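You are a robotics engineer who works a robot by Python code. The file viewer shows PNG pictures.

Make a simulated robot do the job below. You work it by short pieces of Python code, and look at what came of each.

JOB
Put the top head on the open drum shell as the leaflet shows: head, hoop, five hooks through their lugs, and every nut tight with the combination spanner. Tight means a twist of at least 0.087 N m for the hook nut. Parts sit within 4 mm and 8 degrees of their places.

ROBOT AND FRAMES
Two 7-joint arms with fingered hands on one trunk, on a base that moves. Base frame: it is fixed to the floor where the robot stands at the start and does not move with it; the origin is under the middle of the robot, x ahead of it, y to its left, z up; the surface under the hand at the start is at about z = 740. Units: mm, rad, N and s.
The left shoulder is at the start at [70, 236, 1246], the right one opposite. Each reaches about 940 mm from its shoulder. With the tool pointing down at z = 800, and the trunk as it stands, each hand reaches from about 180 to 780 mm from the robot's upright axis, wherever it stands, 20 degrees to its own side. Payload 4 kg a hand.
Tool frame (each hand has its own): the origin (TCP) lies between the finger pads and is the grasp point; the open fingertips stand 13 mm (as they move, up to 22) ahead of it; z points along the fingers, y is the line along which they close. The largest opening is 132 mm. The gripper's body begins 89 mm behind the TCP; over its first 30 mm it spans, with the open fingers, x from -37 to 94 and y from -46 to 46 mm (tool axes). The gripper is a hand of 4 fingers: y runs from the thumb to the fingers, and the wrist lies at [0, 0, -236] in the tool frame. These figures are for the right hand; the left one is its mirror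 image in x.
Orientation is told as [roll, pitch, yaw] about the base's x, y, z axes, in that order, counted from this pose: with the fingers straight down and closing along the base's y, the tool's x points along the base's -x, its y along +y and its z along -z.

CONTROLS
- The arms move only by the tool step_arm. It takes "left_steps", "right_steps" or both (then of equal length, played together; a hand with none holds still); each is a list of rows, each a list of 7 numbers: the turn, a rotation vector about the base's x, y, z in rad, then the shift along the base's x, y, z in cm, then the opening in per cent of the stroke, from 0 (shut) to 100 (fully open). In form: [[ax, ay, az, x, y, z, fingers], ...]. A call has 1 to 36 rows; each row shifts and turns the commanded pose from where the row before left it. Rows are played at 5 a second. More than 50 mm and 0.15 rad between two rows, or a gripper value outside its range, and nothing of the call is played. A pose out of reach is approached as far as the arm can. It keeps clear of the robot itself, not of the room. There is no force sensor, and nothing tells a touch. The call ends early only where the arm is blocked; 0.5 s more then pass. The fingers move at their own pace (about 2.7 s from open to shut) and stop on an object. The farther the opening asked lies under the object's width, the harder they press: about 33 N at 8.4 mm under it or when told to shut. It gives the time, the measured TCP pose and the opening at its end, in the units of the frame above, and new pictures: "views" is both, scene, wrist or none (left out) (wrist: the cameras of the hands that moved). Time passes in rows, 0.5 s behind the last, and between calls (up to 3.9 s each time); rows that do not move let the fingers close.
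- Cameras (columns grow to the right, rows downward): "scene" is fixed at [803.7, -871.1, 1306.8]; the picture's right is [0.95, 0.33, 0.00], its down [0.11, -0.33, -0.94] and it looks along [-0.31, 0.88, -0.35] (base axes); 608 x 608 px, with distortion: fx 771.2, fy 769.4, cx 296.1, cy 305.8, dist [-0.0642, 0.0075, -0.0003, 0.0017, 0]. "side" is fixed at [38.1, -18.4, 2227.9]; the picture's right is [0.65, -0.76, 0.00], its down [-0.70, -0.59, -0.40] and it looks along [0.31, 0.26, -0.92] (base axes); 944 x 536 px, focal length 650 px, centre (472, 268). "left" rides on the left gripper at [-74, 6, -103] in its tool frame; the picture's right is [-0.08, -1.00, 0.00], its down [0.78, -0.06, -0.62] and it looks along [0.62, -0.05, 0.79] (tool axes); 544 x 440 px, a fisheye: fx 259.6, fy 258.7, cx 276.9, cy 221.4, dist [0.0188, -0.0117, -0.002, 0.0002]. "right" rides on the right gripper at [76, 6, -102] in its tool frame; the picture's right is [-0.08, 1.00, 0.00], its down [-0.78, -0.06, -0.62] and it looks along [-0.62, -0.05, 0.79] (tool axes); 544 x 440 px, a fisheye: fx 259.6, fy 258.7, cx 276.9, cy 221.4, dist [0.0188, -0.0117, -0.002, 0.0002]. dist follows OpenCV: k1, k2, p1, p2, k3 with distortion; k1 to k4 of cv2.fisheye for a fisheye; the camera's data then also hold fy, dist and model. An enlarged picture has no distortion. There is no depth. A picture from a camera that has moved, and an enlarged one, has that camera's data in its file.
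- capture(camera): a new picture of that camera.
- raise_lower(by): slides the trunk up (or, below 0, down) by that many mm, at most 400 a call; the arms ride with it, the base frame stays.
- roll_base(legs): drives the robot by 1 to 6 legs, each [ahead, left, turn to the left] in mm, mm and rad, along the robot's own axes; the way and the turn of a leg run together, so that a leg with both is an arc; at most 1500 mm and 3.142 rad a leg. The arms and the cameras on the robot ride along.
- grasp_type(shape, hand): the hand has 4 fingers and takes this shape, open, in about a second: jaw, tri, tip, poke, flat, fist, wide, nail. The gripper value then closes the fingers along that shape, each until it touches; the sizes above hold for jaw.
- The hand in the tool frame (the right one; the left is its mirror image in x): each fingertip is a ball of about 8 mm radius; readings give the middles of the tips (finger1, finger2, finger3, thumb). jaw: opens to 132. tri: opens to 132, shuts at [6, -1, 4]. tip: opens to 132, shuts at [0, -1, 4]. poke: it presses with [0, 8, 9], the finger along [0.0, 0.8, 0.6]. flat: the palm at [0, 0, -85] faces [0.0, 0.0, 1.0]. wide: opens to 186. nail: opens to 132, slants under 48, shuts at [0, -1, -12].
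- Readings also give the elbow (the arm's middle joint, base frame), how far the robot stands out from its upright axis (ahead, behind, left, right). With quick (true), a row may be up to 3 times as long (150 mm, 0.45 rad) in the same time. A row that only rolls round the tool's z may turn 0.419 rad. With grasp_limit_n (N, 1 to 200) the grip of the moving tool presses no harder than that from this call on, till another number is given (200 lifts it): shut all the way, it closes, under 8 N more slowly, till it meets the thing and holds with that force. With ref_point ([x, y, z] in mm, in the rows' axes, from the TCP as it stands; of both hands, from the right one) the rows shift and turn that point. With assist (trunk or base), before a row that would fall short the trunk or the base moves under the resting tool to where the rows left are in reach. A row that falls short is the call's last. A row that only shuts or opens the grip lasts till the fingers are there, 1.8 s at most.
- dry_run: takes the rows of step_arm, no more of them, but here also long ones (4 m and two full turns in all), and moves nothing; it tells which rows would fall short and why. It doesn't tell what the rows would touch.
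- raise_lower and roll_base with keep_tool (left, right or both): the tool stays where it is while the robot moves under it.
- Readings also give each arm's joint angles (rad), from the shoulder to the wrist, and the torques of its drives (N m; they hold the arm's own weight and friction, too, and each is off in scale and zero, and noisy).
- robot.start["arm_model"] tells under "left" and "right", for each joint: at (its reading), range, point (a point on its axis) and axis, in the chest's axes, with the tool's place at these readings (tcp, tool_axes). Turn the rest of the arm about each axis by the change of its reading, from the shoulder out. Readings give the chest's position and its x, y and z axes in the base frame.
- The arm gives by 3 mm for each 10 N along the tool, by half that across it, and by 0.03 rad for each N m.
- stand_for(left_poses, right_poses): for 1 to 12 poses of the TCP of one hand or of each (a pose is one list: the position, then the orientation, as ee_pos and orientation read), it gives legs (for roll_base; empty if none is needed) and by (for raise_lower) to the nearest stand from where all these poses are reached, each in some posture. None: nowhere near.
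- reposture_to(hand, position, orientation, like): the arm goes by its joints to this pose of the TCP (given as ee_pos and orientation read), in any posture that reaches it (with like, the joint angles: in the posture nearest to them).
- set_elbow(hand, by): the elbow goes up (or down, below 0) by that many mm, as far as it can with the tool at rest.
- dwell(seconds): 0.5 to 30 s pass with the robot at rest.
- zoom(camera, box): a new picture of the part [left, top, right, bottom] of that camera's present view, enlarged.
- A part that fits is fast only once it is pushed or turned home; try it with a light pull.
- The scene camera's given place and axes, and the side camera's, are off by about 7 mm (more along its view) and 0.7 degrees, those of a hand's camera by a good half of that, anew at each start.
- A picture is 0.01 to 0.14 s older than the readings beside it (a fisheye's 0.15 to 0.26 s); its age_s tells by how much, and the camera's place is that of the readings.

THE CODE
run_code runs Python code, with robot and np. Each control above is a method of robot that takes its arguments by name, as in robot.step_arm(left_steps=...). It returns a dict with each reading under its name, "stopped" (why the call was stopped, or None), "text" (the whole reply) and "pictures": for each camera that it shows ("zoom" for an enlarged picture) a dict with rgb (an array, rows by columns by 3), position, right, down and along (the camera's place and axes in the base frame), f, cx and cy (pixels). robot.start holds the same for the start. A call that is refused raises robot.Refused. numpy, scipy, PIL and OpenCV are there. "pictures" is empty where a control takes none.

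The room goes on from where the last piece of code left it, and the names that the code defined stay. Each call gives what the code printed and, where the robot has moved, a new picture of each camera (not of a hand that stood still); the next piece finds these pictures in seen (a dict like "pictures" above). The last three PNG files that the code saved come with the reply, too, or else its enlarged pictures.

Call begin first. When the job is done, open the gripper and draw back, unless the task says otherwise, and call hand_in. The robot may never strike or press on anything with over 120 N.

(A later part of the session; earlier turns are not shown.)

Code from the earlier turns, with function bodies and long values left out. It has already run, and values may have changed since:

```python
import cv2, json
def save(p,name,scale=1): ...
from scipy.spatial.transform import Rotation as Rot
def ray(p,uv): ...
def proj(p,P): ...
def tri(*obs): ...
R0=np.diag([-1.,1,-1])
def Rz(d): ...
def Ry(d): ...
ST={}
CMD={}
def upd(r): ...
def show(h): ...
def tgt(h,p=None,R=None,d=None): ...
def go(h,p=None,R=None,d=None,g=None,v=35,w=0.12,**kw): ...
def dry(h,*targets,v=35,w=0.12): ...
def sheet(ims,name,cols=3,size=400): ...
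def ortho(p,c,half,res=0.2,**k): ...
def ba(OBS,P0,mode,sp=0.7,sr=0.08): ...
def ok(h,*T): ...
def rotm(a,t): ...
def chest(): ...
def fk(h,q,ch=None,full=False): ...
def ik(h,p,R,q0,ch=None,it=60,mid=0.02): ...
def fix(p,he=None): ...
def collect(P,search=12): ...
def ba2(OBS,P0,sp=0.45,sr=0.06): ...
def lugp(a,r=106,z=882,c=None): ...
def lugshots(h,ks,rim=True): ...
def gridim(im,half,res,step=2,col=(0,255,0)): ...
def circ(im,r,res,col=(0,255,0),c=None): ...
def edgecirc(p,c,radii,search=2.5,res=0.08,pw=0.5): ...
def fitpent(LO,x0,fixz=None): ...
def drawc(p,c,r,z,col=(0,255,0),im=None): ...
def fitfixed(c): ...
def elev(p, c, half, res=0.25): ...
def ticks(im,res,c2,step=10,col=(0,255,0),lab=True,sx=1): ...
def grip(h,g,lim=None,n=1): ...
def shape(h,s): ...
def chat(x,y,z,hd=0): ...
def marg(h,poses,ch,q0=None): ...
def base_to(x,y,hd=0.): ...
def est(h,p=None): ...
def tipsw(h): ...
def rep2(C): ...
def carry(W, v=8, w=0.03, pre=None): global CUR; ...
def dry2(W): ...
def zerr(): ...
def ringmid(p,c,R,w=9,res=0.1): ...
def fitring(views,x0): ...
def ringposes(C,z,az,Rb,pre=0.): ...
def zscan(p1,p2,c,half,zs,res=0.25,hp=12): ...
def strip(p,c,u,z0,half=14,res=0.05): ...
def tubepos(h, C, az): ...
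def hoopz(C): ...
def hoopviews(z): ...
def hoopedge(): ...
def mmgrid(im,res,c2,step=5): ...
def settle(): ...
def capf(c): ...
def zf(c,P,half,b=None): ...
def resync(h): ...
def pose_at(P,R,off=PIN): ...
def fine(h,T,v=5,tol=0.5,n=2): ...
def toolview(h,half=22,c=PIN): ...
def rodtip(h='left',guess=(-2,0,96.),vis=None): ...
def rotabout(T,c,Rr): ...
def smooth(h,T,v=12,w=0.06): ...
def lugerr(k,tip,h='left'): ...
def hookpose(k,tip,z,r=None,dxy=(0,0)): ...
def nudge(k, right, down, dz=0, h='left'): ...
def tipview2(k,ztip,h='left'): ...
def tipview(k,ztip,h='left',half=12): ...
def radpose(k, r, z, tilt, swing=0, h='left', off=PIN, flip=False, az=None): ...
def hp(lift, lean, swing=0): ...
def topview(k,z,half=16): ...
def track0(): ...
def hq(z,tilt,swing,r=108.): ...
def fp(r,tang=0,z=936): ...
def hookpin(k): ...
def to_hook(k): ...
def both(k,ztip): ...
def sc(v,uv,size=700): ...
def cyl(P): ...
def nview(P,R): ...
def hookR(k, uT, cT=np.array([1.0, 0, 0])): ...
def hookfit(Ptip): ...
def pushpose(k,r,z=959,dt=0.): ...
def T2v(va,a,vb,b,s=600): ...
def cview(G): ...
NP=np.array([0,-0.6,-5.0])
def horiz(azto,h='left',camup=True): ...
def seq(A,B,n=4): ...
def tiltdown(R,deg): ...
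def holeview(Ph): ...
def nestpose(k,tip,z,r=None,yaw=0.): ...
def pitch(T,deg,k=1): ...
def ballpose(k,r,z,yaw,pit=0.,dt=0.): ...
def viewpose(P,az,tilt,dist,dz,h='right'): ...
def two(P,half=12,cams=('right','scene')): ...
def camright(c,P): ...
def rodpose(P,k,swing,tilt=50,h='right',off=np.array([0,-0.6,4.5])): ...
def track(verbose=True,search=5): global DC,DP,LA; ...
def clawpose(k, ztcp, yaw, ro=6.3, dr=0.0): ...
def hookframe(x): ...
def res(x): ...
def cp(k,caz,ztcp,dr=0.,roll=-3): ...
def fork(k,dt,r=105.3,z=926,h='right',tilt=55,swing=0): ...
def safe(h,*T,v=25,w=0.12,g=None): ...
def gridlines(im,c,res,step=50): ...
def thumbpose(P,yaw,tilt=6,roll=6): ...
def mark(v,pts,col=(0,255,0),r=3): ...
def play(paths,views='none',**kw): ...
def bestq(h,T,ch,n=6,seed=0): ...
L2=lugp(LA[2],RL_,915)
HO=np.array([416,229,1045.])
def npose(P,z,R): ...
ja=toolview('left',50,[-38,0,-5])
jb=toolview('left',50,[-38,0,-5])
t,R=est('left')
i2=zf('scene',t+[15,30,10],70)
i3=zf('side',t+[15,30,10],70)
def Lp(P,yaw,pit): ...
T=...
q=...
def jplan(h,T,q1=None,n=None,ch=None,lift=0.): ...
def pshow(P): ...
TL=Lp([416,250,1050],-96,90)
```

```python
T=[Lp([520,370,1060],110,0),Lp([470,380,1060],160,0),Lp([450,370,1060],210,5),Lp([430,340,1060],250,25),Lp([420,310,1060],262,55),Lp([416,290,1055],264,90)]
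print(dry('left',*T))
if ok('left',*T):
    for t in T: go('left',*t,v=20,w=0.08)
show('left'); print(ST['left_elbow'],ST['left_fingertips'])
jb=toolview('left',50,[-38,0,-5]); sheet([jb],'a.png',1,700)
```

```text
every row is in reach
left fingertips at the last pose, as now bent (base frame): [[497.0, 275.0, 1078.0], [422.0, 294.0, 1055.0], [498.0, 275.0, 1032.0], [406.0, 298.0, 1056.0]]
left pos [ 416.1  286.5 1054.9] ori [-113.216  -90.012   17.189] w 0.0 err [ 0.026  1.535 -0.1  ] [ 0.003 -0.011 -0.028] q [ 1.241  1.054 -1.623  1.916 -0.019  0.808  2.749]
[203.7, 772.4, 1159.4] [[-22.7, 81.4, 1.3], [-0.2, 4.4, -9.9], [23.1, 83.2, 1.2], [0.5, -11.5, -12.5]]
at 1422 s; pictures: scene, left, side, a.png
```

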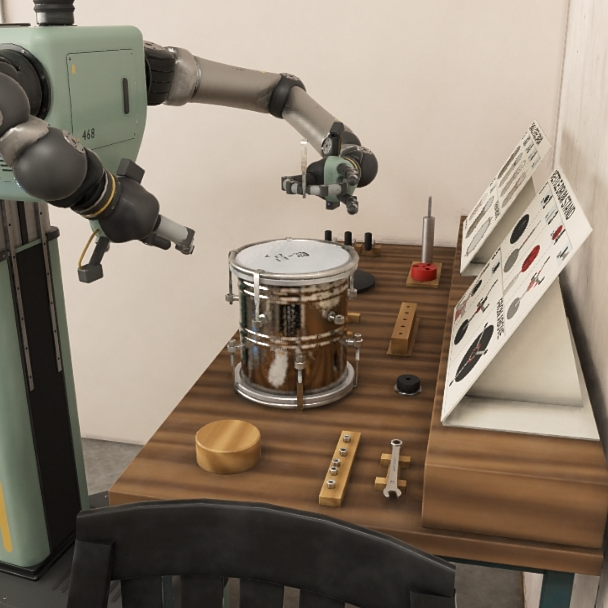

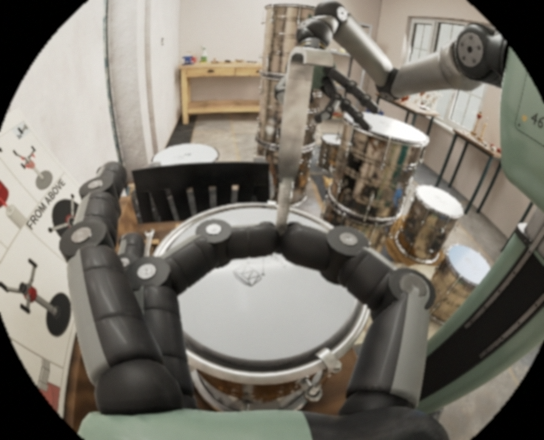

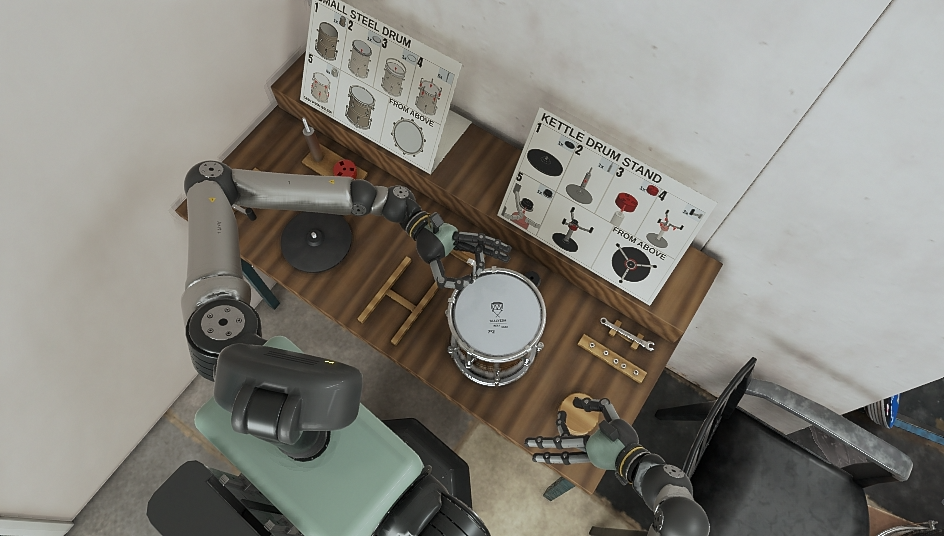

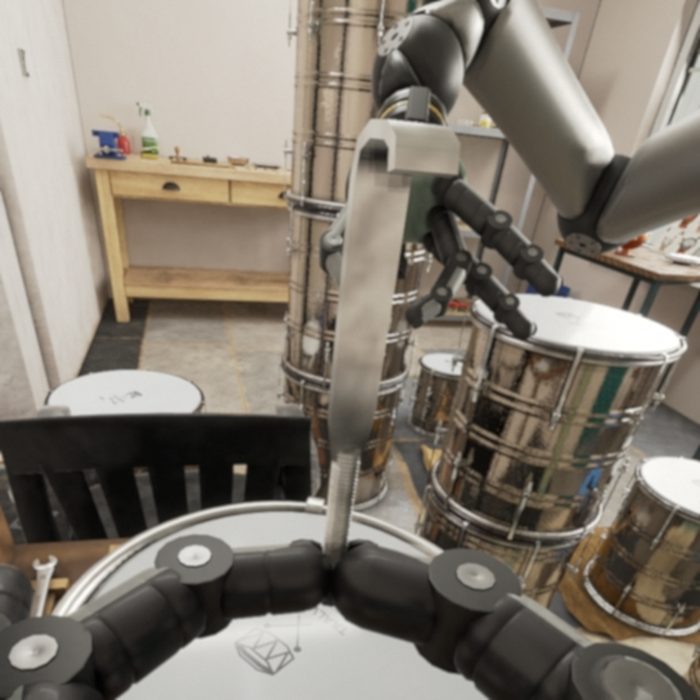

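```python
r=upd(robot.roll_base(legs=[[20,-95,0]],keep_tool='left')); print(r['stopped'],ST['robot x, y, heading'],ST['chest position']); resync('left'); resync('right'); show('right'); show('left')
TR=pose_at([410,100,1075],horiz(85,'right',True),NP)
q1=ik('right',*TR,[0.5,0.8,-0.7,2.1,-0.6,0.3,2.5])[0]; print(q1.round(2))
P=jplan('right',TR,q1); pshow(P); print(dry('right',*P))
```

```text
None [-31.4, 158.9, 0.004] [-33.9, 158.0, 1229.5]
right pos [ 355.4 -103.2 1039.7] ori [  0.172 -54.832  78.438] w 19.0 err [ 0.311 -0.282  0.767] [0. 0. 0.] q [-0.141  1.133  0.536  2.206 -1.433  0.555 -0.691]
left pos [ 416.5  288.6 1055.9] ori [-120.951  -90.012   24.981] w 0.0 err [-0.69  -0.328  0.582] [0. 0. 0.] q [ 1.216  1.26  -1.62   1.908 -0.051  1.021  2.697]
[ 0.24  0.75 -0.18  2.11 -0.94  0.47  2.47]
[ 361.  -91. 1038.] z [ 0.16  0.83 -0.54] x [-0.32 -0.47 -0.82] wrist [ 322. -286. 1164.]
[ 367.  -78. 1037.] z [ 0.17  0.85 -0.5 ] x [-0.51 -0.35 -0.78] wrist [ 328. -279. 1154.]
[ 373.  -65. 1038.] z [ 0.17  0.88 -0.45] x [-0.68 -0.23 -0.7 ] wrist [ 333. -272. 1145.]
[ 378.  -51. 1038.] z [ 0.17  0.9  -0.41] x [-0.82 -0.11 -0.57] wrist [ 339. -263. 1136.]
[ 383.  -37. 1039.] z [ 0.16  0.91 -0.37] x [-0.92  0.   -0.4 ] wrist [ 345. -253. 1127.]
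[ 388.  -23. 1041.] z [ 0.16  0.93 -0.33] x [-0.97  0.1  -0.21] wrist [ 350. -243. 1119.]
[ 393.   -8. 1044.] z [ 0.16  0.95 -0.28] x [-0.99  0.16  0.  ] wrist [ 356. -231. 1111.]
[ 397.    7. 1047.] z [ 0.15  0.96 -0.24] x [-0.95  0.2   0.22] wrist [ 362. -219. 1104.]
[ 401.   23. 1050.] z [ 0.14  0.97 -0.2 ] x [-0.88  0.22  0.43] wrist [ 367. -206. 1097.]
[ 404.   39. 1054.] z [ 0.13  0.98 -0.16] x [-0.76  0.2   0.62] wrist [ 372. -192. 1092.]
[ 407.   55. 1059.] z [ 0.12  0.99 -0.12] x [-0.61  0.17  0.78] wrist [ 377. -178. 1086.]
[ 409.   71. 1064.] z [ 0.11  0.99 -0.08] x [-0.42  0.12  0.9 ] wrist [ 382. -163. 1082.]
[ 410.   88. 1069.] z [ 0.1   0.99 -0.04] x [-0.22  0.06  0.97] wrist [ 386. -147. 1078.]
[ 411.  105. 1075.] z [0.09 1.   0.  ] x [-0.  0.  1.] wrist [ 390. -130. 1075.]
every row is in reach
right fingertips at the last pose, as now bent (base frame): [[512.0, 84.0, 1098.0], [427.0, 108.0, 1075.0], [511.0, 84.0, 1052.0], [391.0, 109.0, 1075.0]]
at 1426 s; pictures: scene, right, side
```

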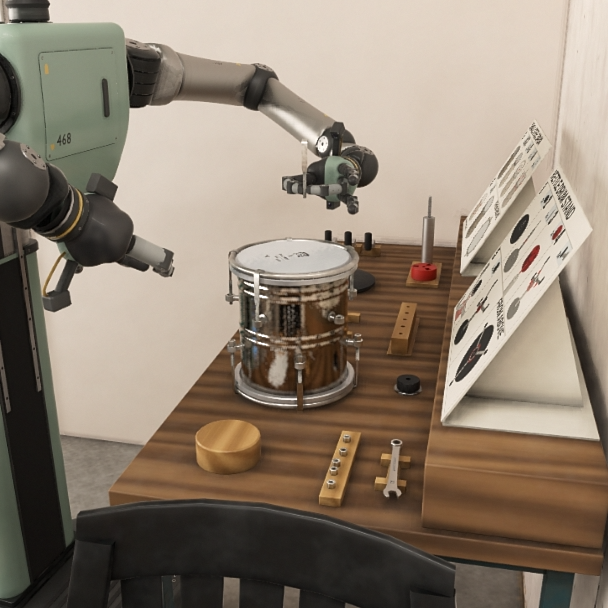

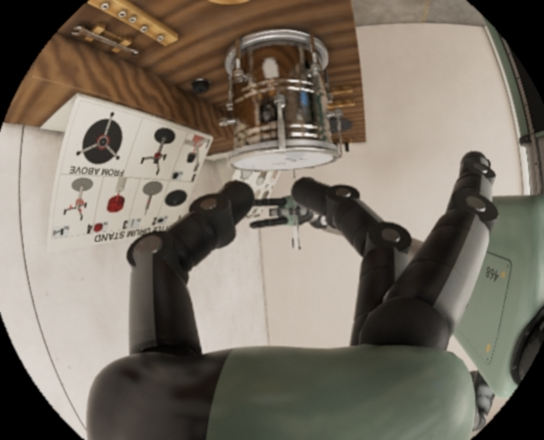

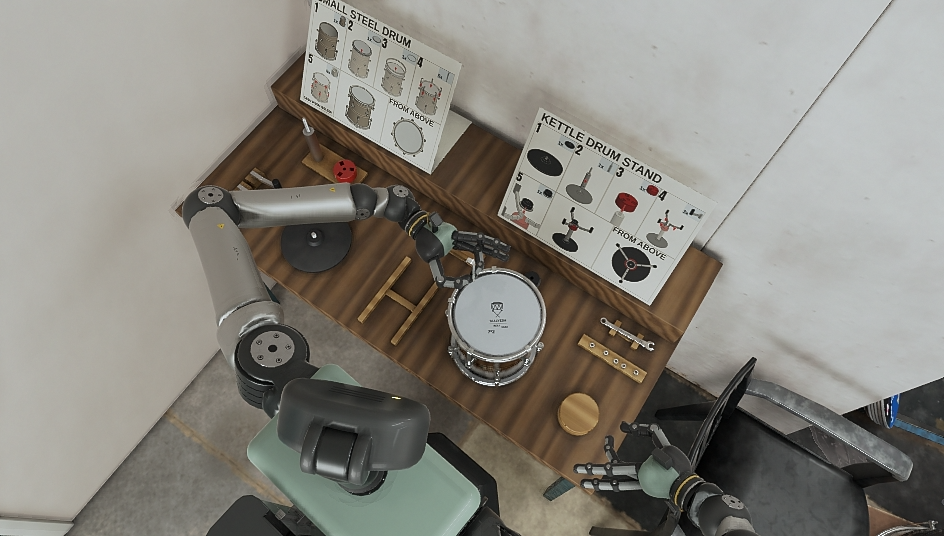

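```python
for t in P: go('right',*t,v=35,w=0.13)
shape('right','nail'); grip('right',14,5,n=3); print(ST['right_fingertips'])
safe('left',Lp([416,235,1040],264,90),v=12); 
safe('right',pose_at([412,185,1062],horiz(85,'right',True),NP),v=15)
settle(); t,R=est('left'); C=t+R@NP
print(C, ST['left_fingertips']); show('right')
vs=zf('scene',C+[0,0,32],62); vr=zf('right',C+[0,0,32],62); vl=zf('left',C+[0,0,32],62); vd=zf('side',C+[0,0,78],25)
sheet([vs,vr,vl,vd],'a.png',2,800)
```

```text
[[23.0, 101.0, -11.2], [0.5, 16.4, -10.7], [-22.9, 101.9, -10.8], [0.4, -19.7, -11.4]]
[ 416.387  235.715 1039.171] [[-22.7, 81.4, 1.3], [-0.2, 4.4, -9.9], [23.1, 83.2, 1.2], [0.5, -11.5, -12.5]]
right pos [ 410.6  190.1 1061.7] ori [ -15.756   90.012 -110.466] w 18.8 err [-2.433  0.171 -0.3  ] [ 0.011 -0.004  0.29 ] q [ 0.278  0.473 -0.246  2.1   -1.065  0.229  2.396]
at 1446 s; pictures: scene, right, left, side, a.png
```

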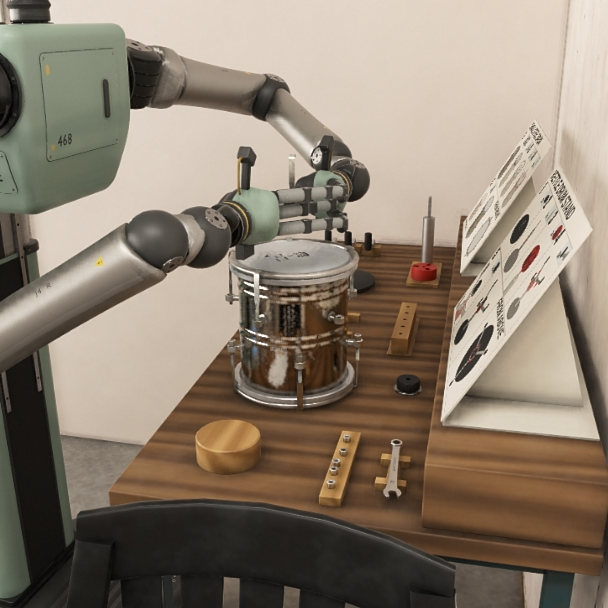

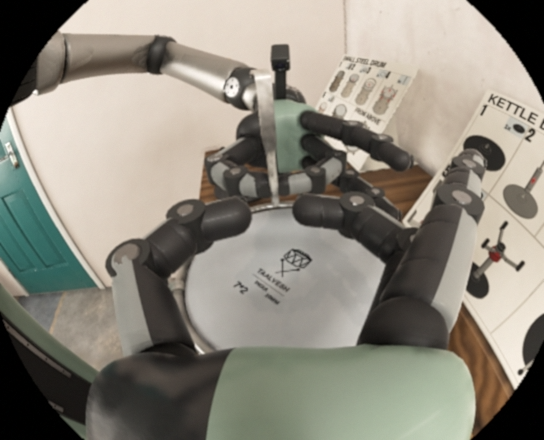

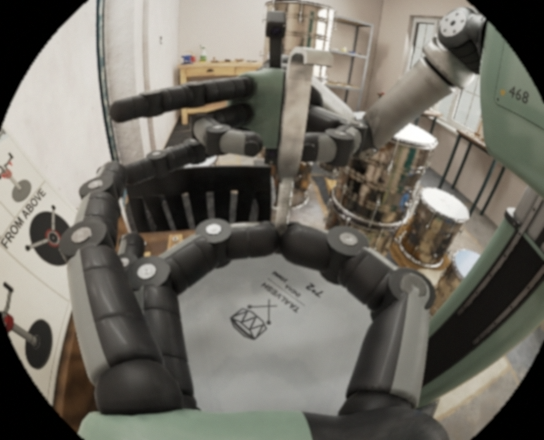

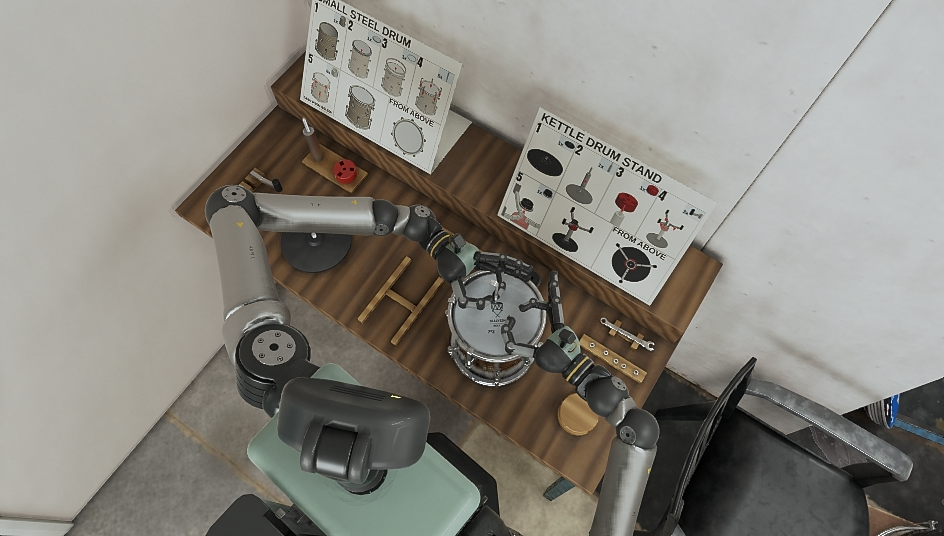

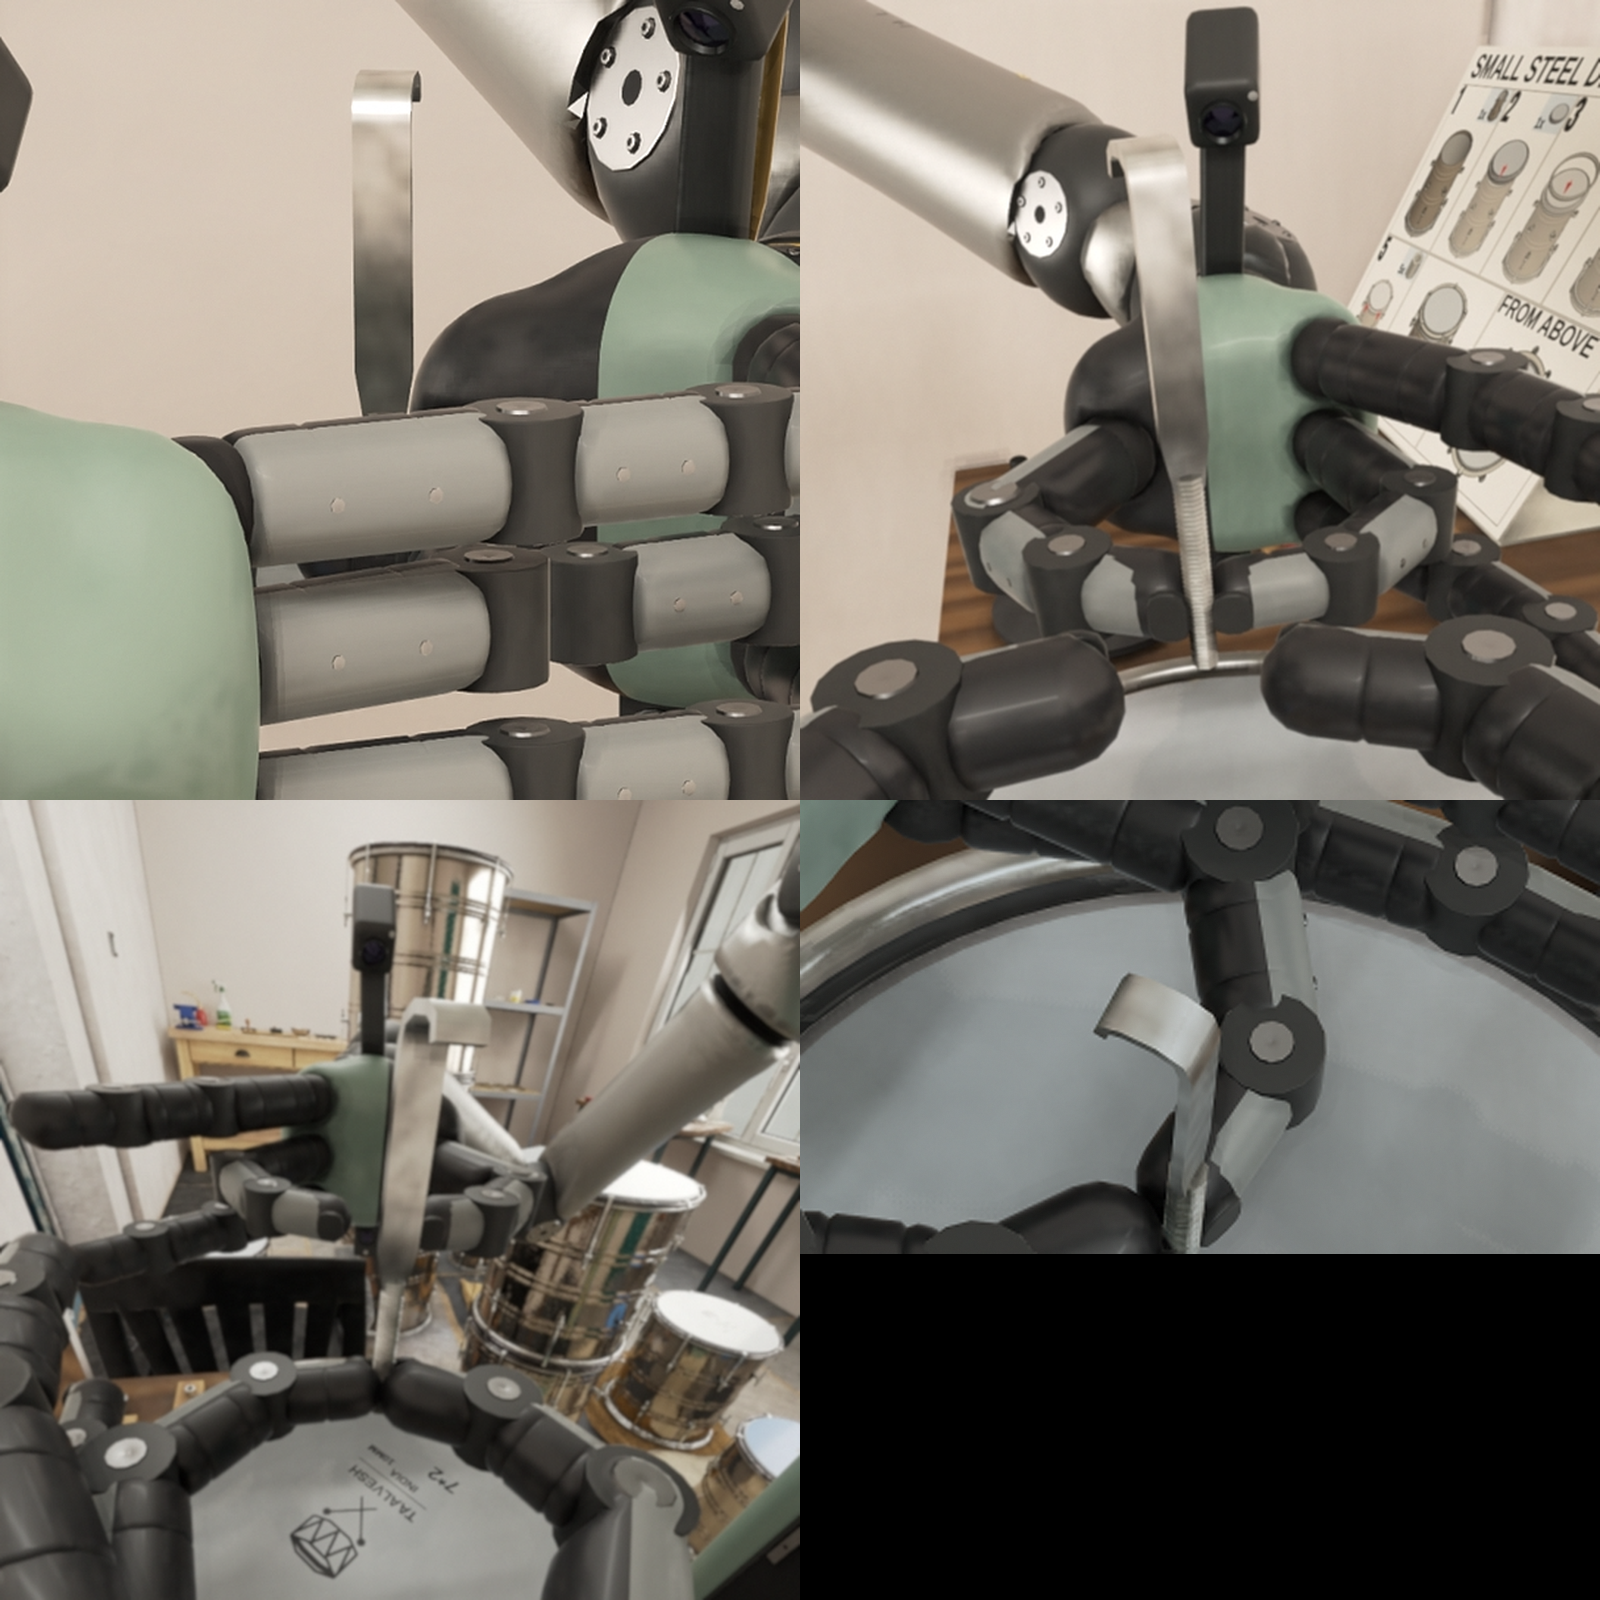

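```python
X,e=tri((vr,sc(vr,[386,478],800)),(vl,sc(vl,[392,490],800))); print('thread top',X,e, 'in left tool',R.T@(X-t))
X2,e=tri((vr,sc(vr,[386,478],800)),(vl,sc(vl,[392,490],800)),(vd,sc(vd,[389,386],800))); print(X2,e)
# lip corners
A,e=tri((vr,sc(vr,[308,168],800)),(vl,sc(vl,[489,243],800)),(vd,sc(vd,[295,236],800))); print('lip corner',A,e)
o,d=ray(vr,sc(vr,[406,668],800)); s=(X2[1]-o[1])/d[0,1]; print('tip on plane',o+s*d[0])
c=np.array([C[0],C[1],C[2]+77]); im=ortho(vd,c,16,0.04)
sheet([gridlines(im,c,0.04,5), ticks(elev(vr,C+[0,0,32],56,0.14),0.14,C[2]+32,5)],'a.png',2,800)
```

```text
thread top [ 413.881  237.135 1067.282] [1.02, 1.02] in left tool [-28.111  -3.229  -6.178]
[ 413.543  234.11  1066.967] [1.82, 1.59, 1.25]
lip corner [ 406.028  245.929 1116.328] [0.73, 0.68, 0.24]
tip on plane [ 413.066  234.11  1025.841]
at 1446 s; pictures: a.png
```

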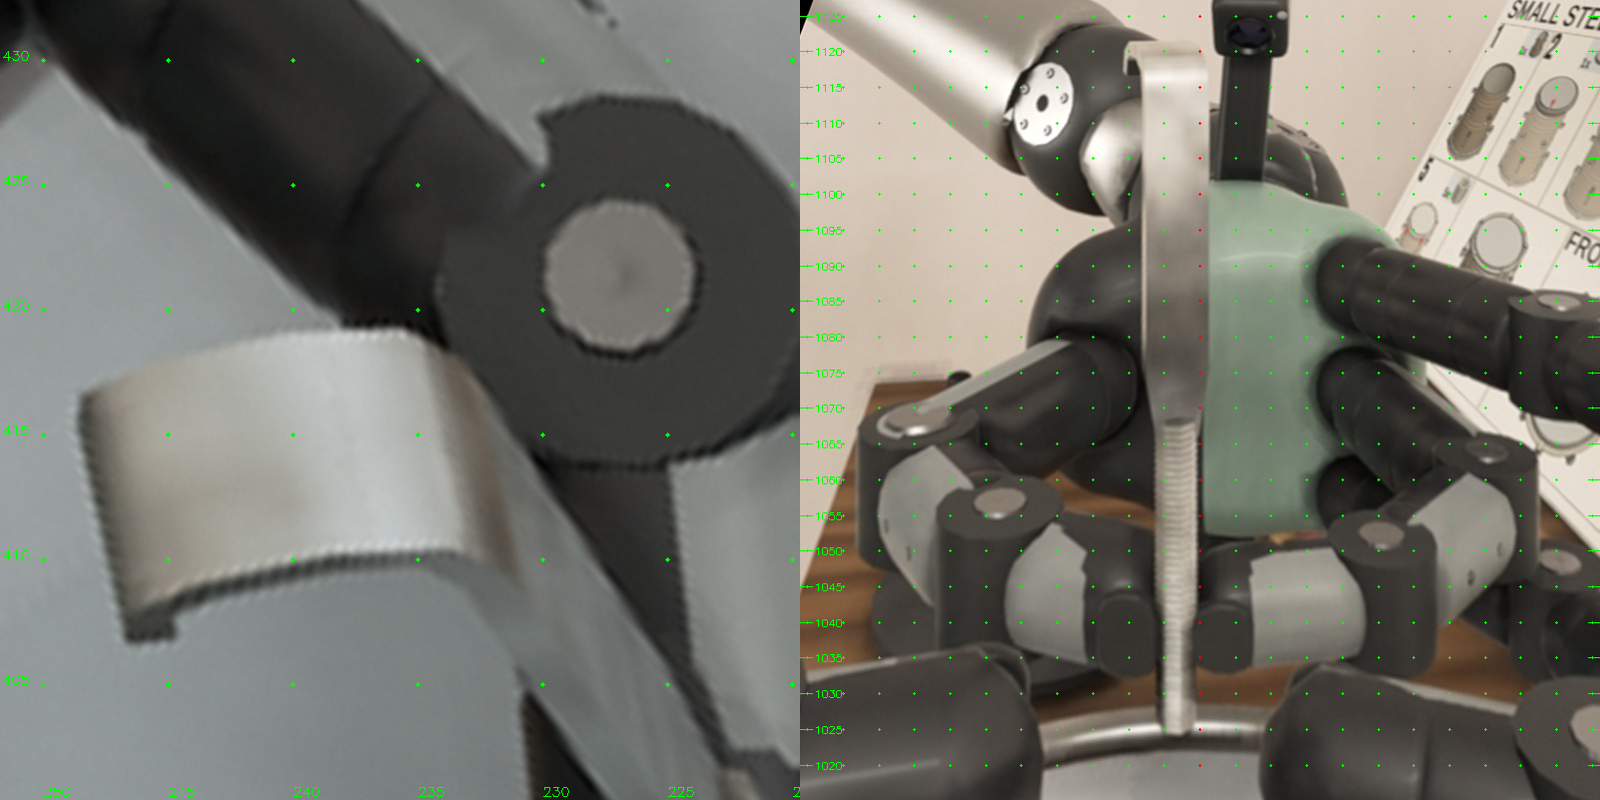

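```python
Rod=np.array([413.3,235.4,1039.2])
TL=rotabout(CMD['left'],Rod,Rz(8)); safe('left',TL,v=5,w=0.04)
NPr=np.array([0,-1.2,-4.7]); RR=horiz(84,'right',True)
Ta=pose_at(Rod+[0,0,22.3]-18*RR[:,2],RR,NPr); Tb=pose_at(Rod+[0,0,22.3],RR,NPr)
print(dry('right',Ta,Tb))
safe('right',Ta,v=8)
print(fine('right',Tb,v=4))
print(tipsw('left').round(1)); print(tipsw('right').round(1))
vr=zf('right',Rod+[0,0,20],30); vl=zf('left',Rod+[0,0,20],30); vd=zf('side',Rod+[0,0,22],40)
sheet([vr,vl,vd],'a.png',3,600)
```

```text
every row is in reach
right fingertips at the last pose, as now bent (base frame): [[513.0, 219.0, 1084.0], [429.0, 227.0, 1061.0], [514.0, 219.0, 1038.0], [394.0, 230.0, 1061.0]]
[-0.374  0.073  0.049]
[[ 497.4  231.8 1061.3]
 [ 420.   240.1 1039.2]
 [ 499.   231.8 1015.5]
 [ 404.   242.1 1038.6]]
[[ 513.7  218.  1085. ]
 [ 429.8  227.6 1062.1]
 [ 514.8  218.2 1039.1]
 [ 393.8  230.8 1061.9]]
at 1452 s; pictures: scene, right, left, side, a.png
```

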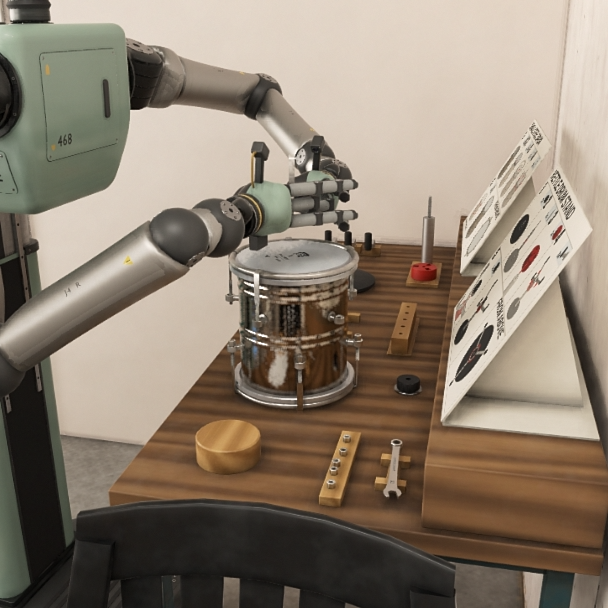

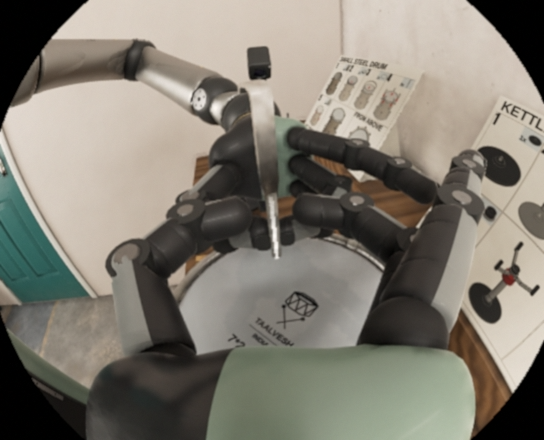

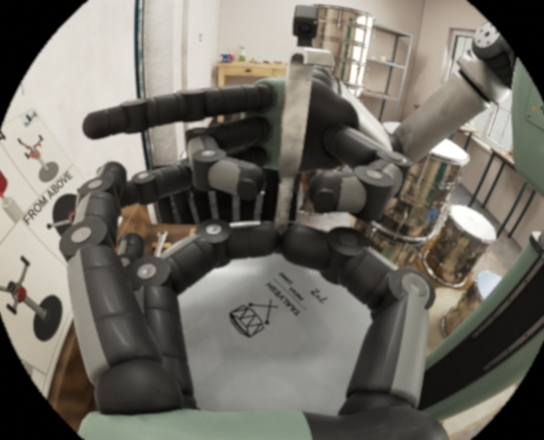

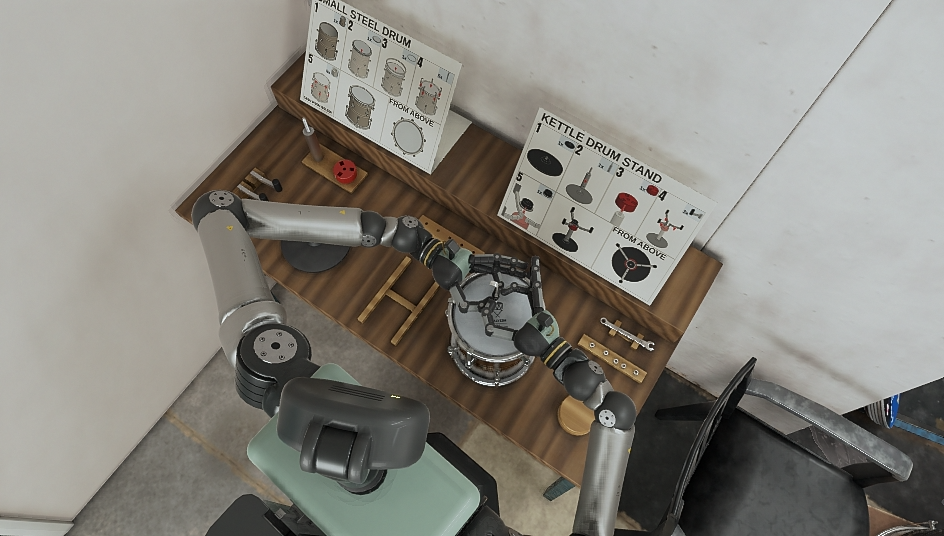

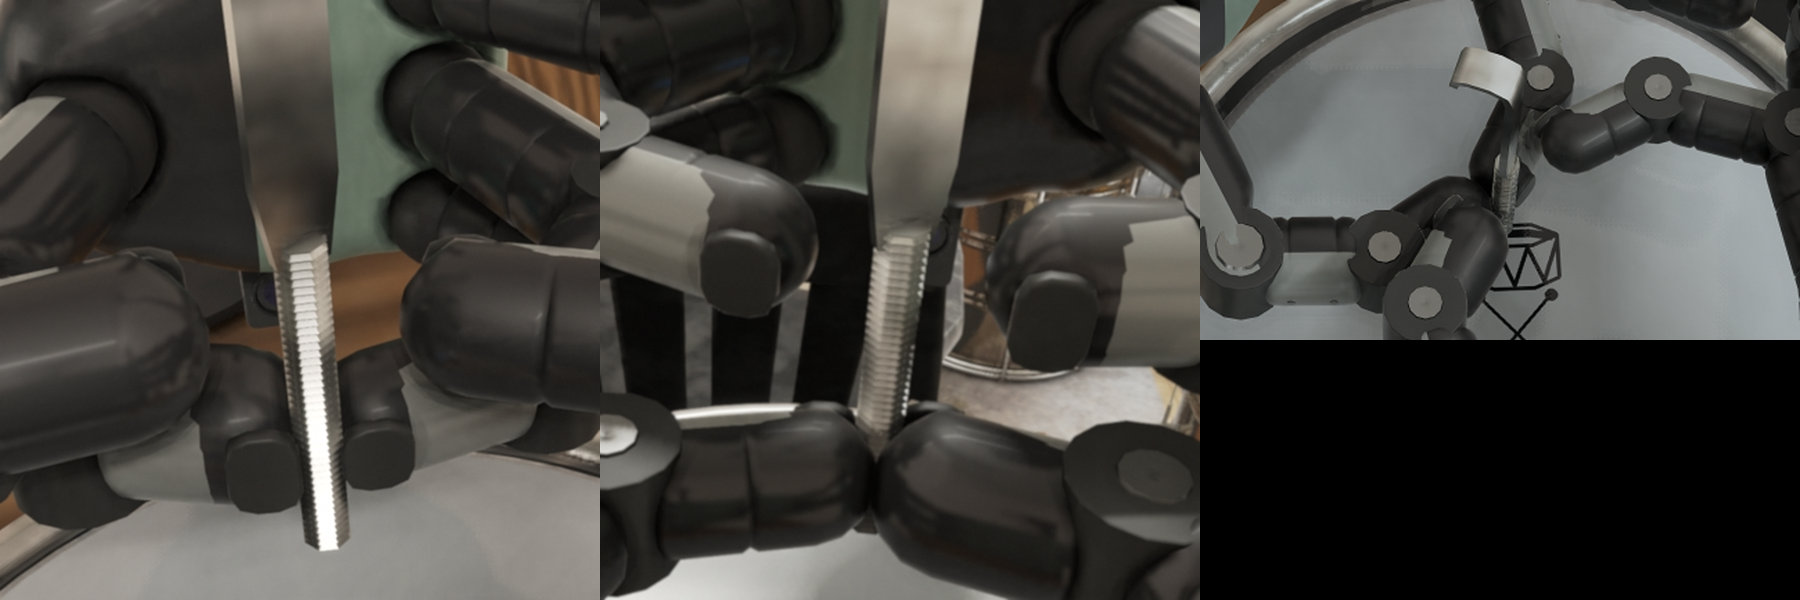

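```python
vd=zf('side',Rod+[0,0,15],24)
def balls(v,hs=('left','right'),im=None,idx=(1,3)):
    im=(v['rgb'] if im is None else im).copy()
    for h in hs:
        P=tipsw(h)
        for i in idx:
            uv=proj(v,P[i])[0]; r=(9.3 if i==3 else 8.0)/((P[i]-v['position'])@v['along'])*v['f']
            cv2.circle(im,(int(uv[0]*16),int(uv[1]*16)),int(r*16),(0,255,0) if h=='left' else (255,255,0),1,cv2.LINE_AA,4)
    return im
im=balls(vd)
for z in [1025,1039,1061.5,1068]:
    uv=proj(vd,[Rod[0],Rod[1],z])[0]; cv2.circle(im,(int(uv[0]),int(uv[1])),3,(255,0,0),-1)
save(im,'a.png',1.5)
vr=zf('right',Rod+[0,0,10],26); vl=zf('left',Rod+[0,0,15],26)
def rodm(v):
    im=balls(v)
    for z in [1025,1039,1061.5,1068]:
        uv=proj(v,[Rod[0],Rod[1],z])[0]; cv2.circle(im,(int(uv[0]),int(uv[1])),2,(255,0,0),-1)
    return im
sheet([rodm(vr),rodm(vl)],'b.png',2,800)
```

```text
at 1452 s; pictures: a.png, b.png
```

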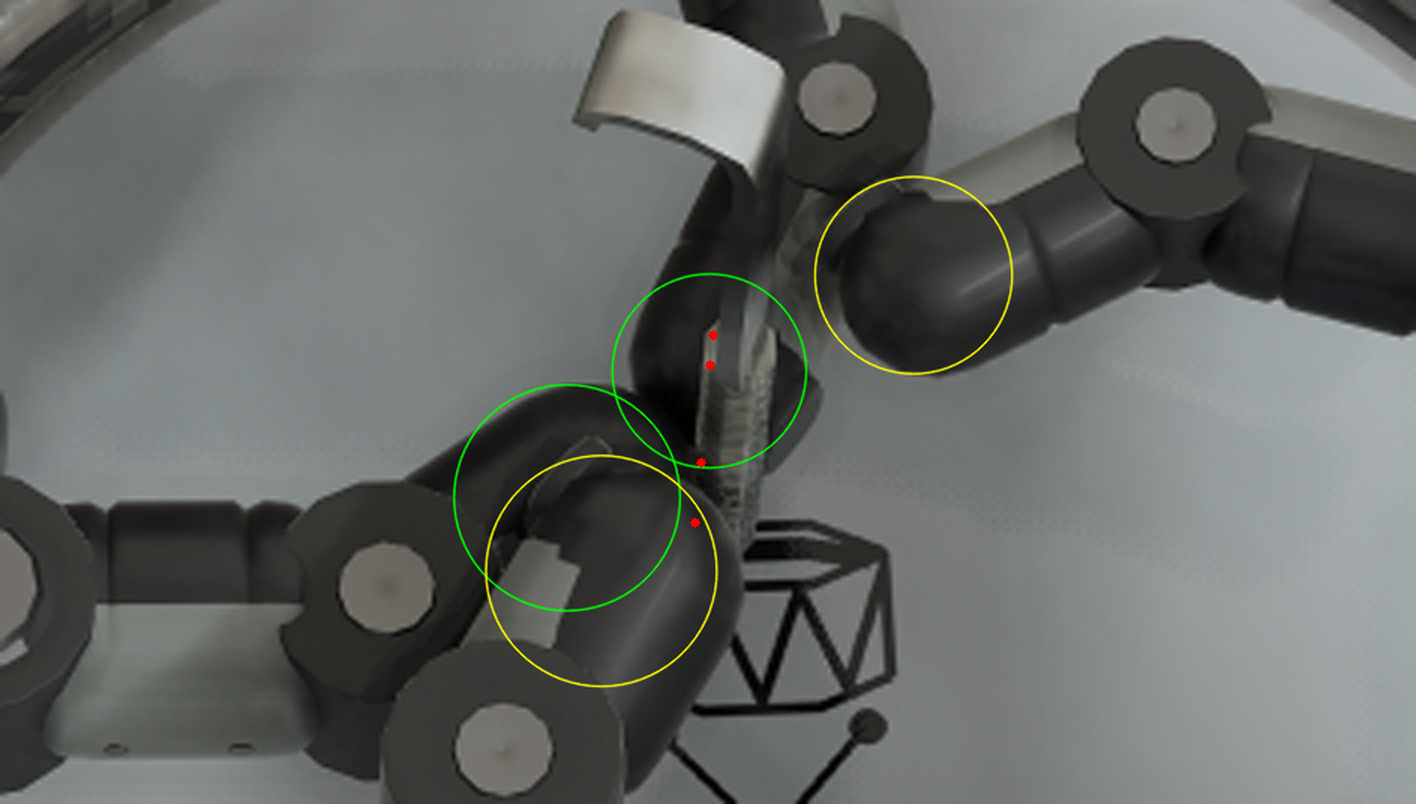

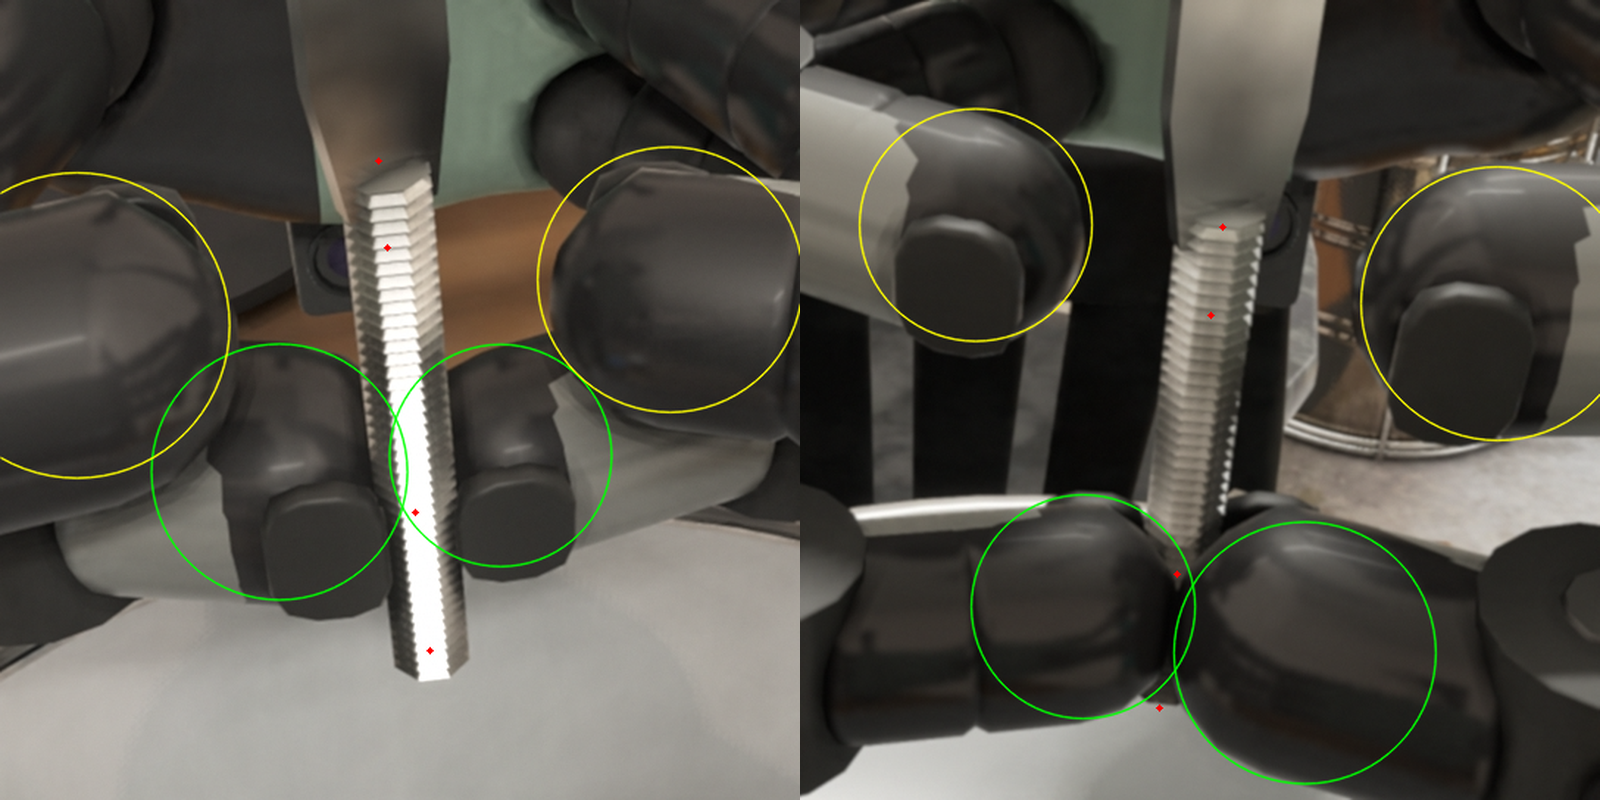

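```python
go('right',d=[0.2,-0.4,0],v=2)
grip('right',0,5,n=3); settle(); print(ST['right_fingertips'],ST['left_fingertips'])
vr=zf('right',Rod+[0,0,30],55); vl=zf('left',Rod+[0,0,15],26); vd=zf('side',Rod+[0,0,15],24)
sheet([vr,vl,vd],'a.png',3,650)
```

```text
[[22.7, 87.6, 0.6], [-0.4, 6.0, -10.8], [-23.9, 84.9, -0.4], [-0.3, -11.4, -12.7]] [[-22.7, 81.4, 1.3], [-0.2, 4.4, -9.9], [23.1, 83.2, 1.2], [0.5, -11.5, -12.5]]
at 1455 s; pictures: scene, right, left, side, a.png
```

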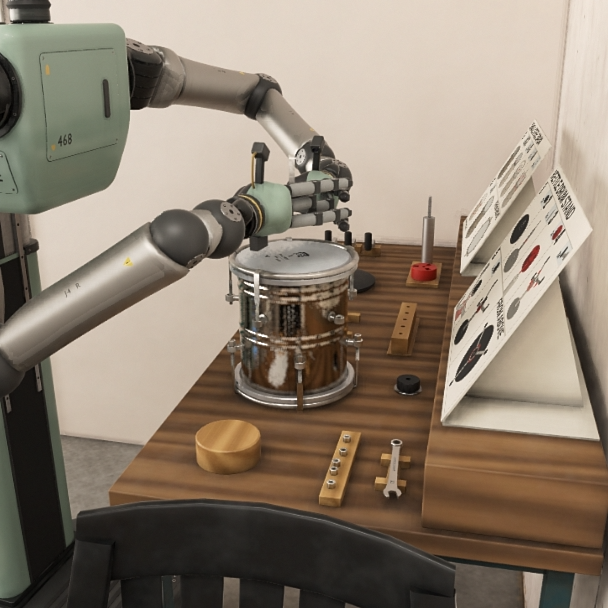

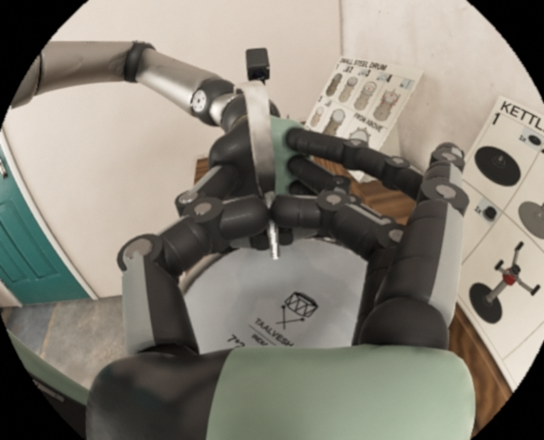

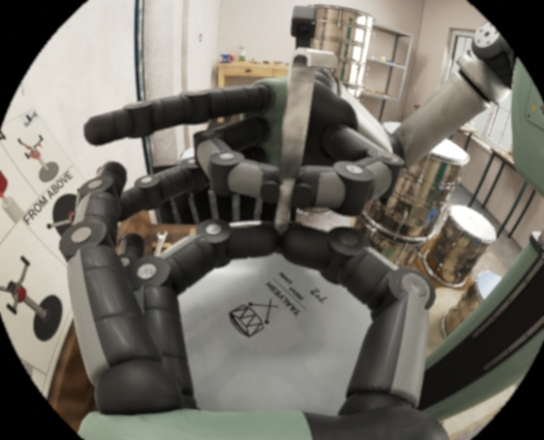

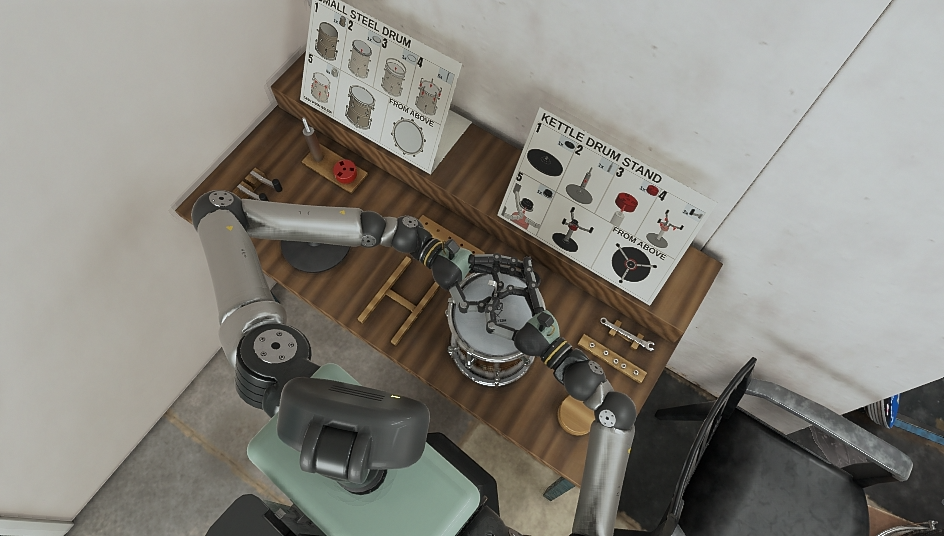

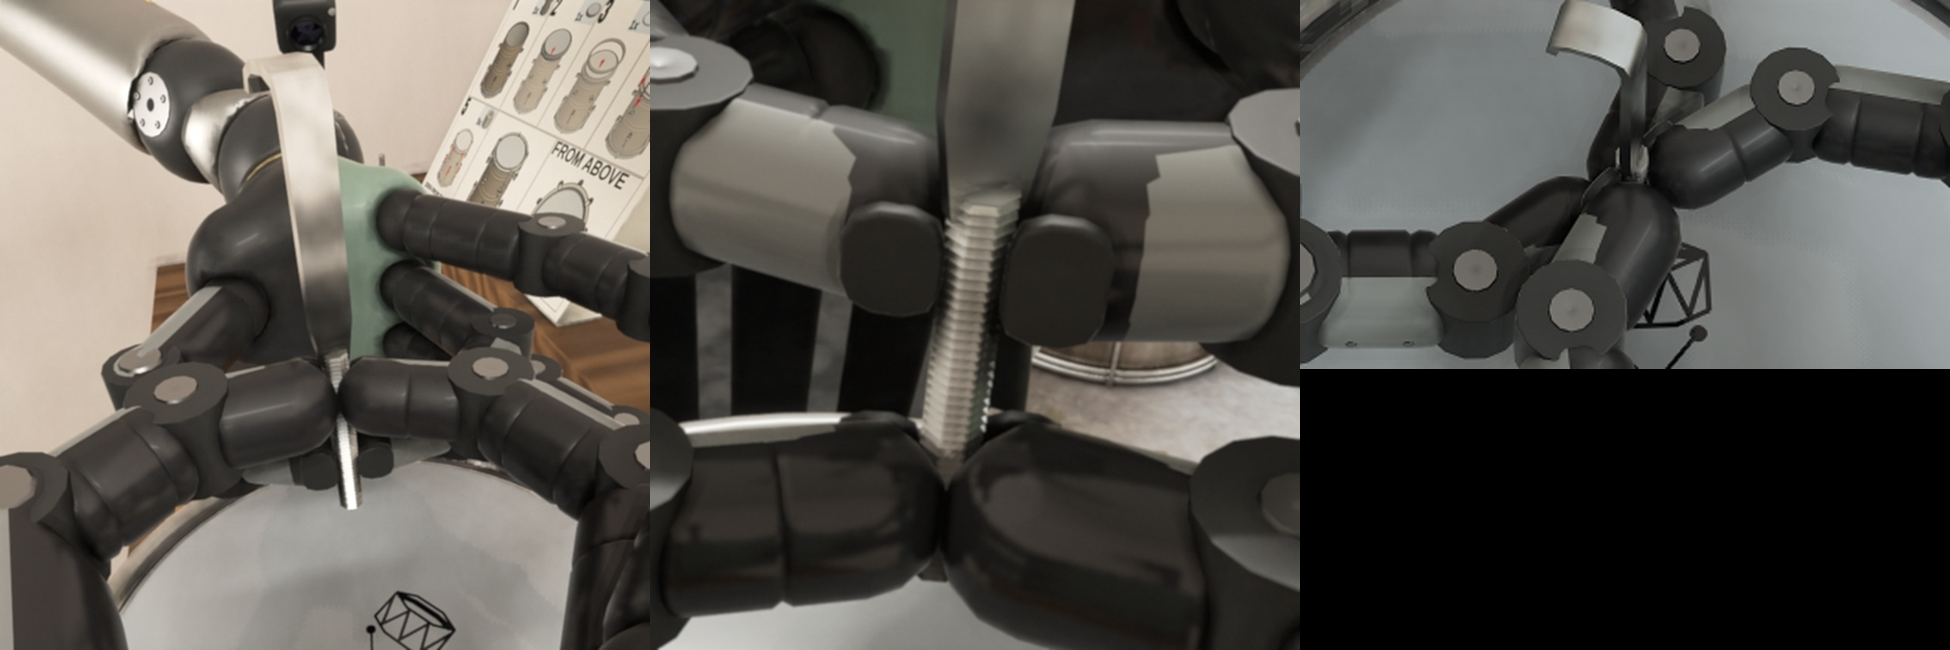

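```python
grip('left',12,n=2); settle(); print(ST['right_fingertips'],ST['left_fingertips'])
zl=CMD['left'][1][:,2]
go('left',d=-zl*12,v=4); go('left',d=-zl*25,v=10); settle()
t,R=est('right'); C=t+R@np.array([0,-2.5,-4.3]); print(C)
vr=zf('right',C+[0,0,10],55); vl=zf('left',C+[0,0,10],55); vd=zf('side',C+[0,0,45],24); vs=zf('scene',C+[0,0,10],55)
c=C+[0,0,55]
sheet([ticks(elev(vr,C+[0,0,10],52,0.13),0.13,C[2]+10,5),ticks(elev(vl,C+[0,0,10],52,0.13),0.13,C[2]+10,5),gridlines(ortho(vd,c,16,0.04),c,0.04,5),ticks(elev(vs,C+[0,0,10],52,0.13),0.13,C[2]+10,5)],'a.png',2,800)
```

```text
[[23.3, 85.9, 1.3], [-0.4, 6.0, -10.8], [-23.0, 81.8, 2.4], [-0.3, -11.4, -12.7]] [[-22.8, 102.9, -11.4], [0.8, 15.8, -11.0], [23.1, 102.5, -11.9], [0.4, -18.0, -12.4]]
[ 412.31   235.973 1062.154]
at 1460 s; pictures: scene, right, left, side, a.png
```

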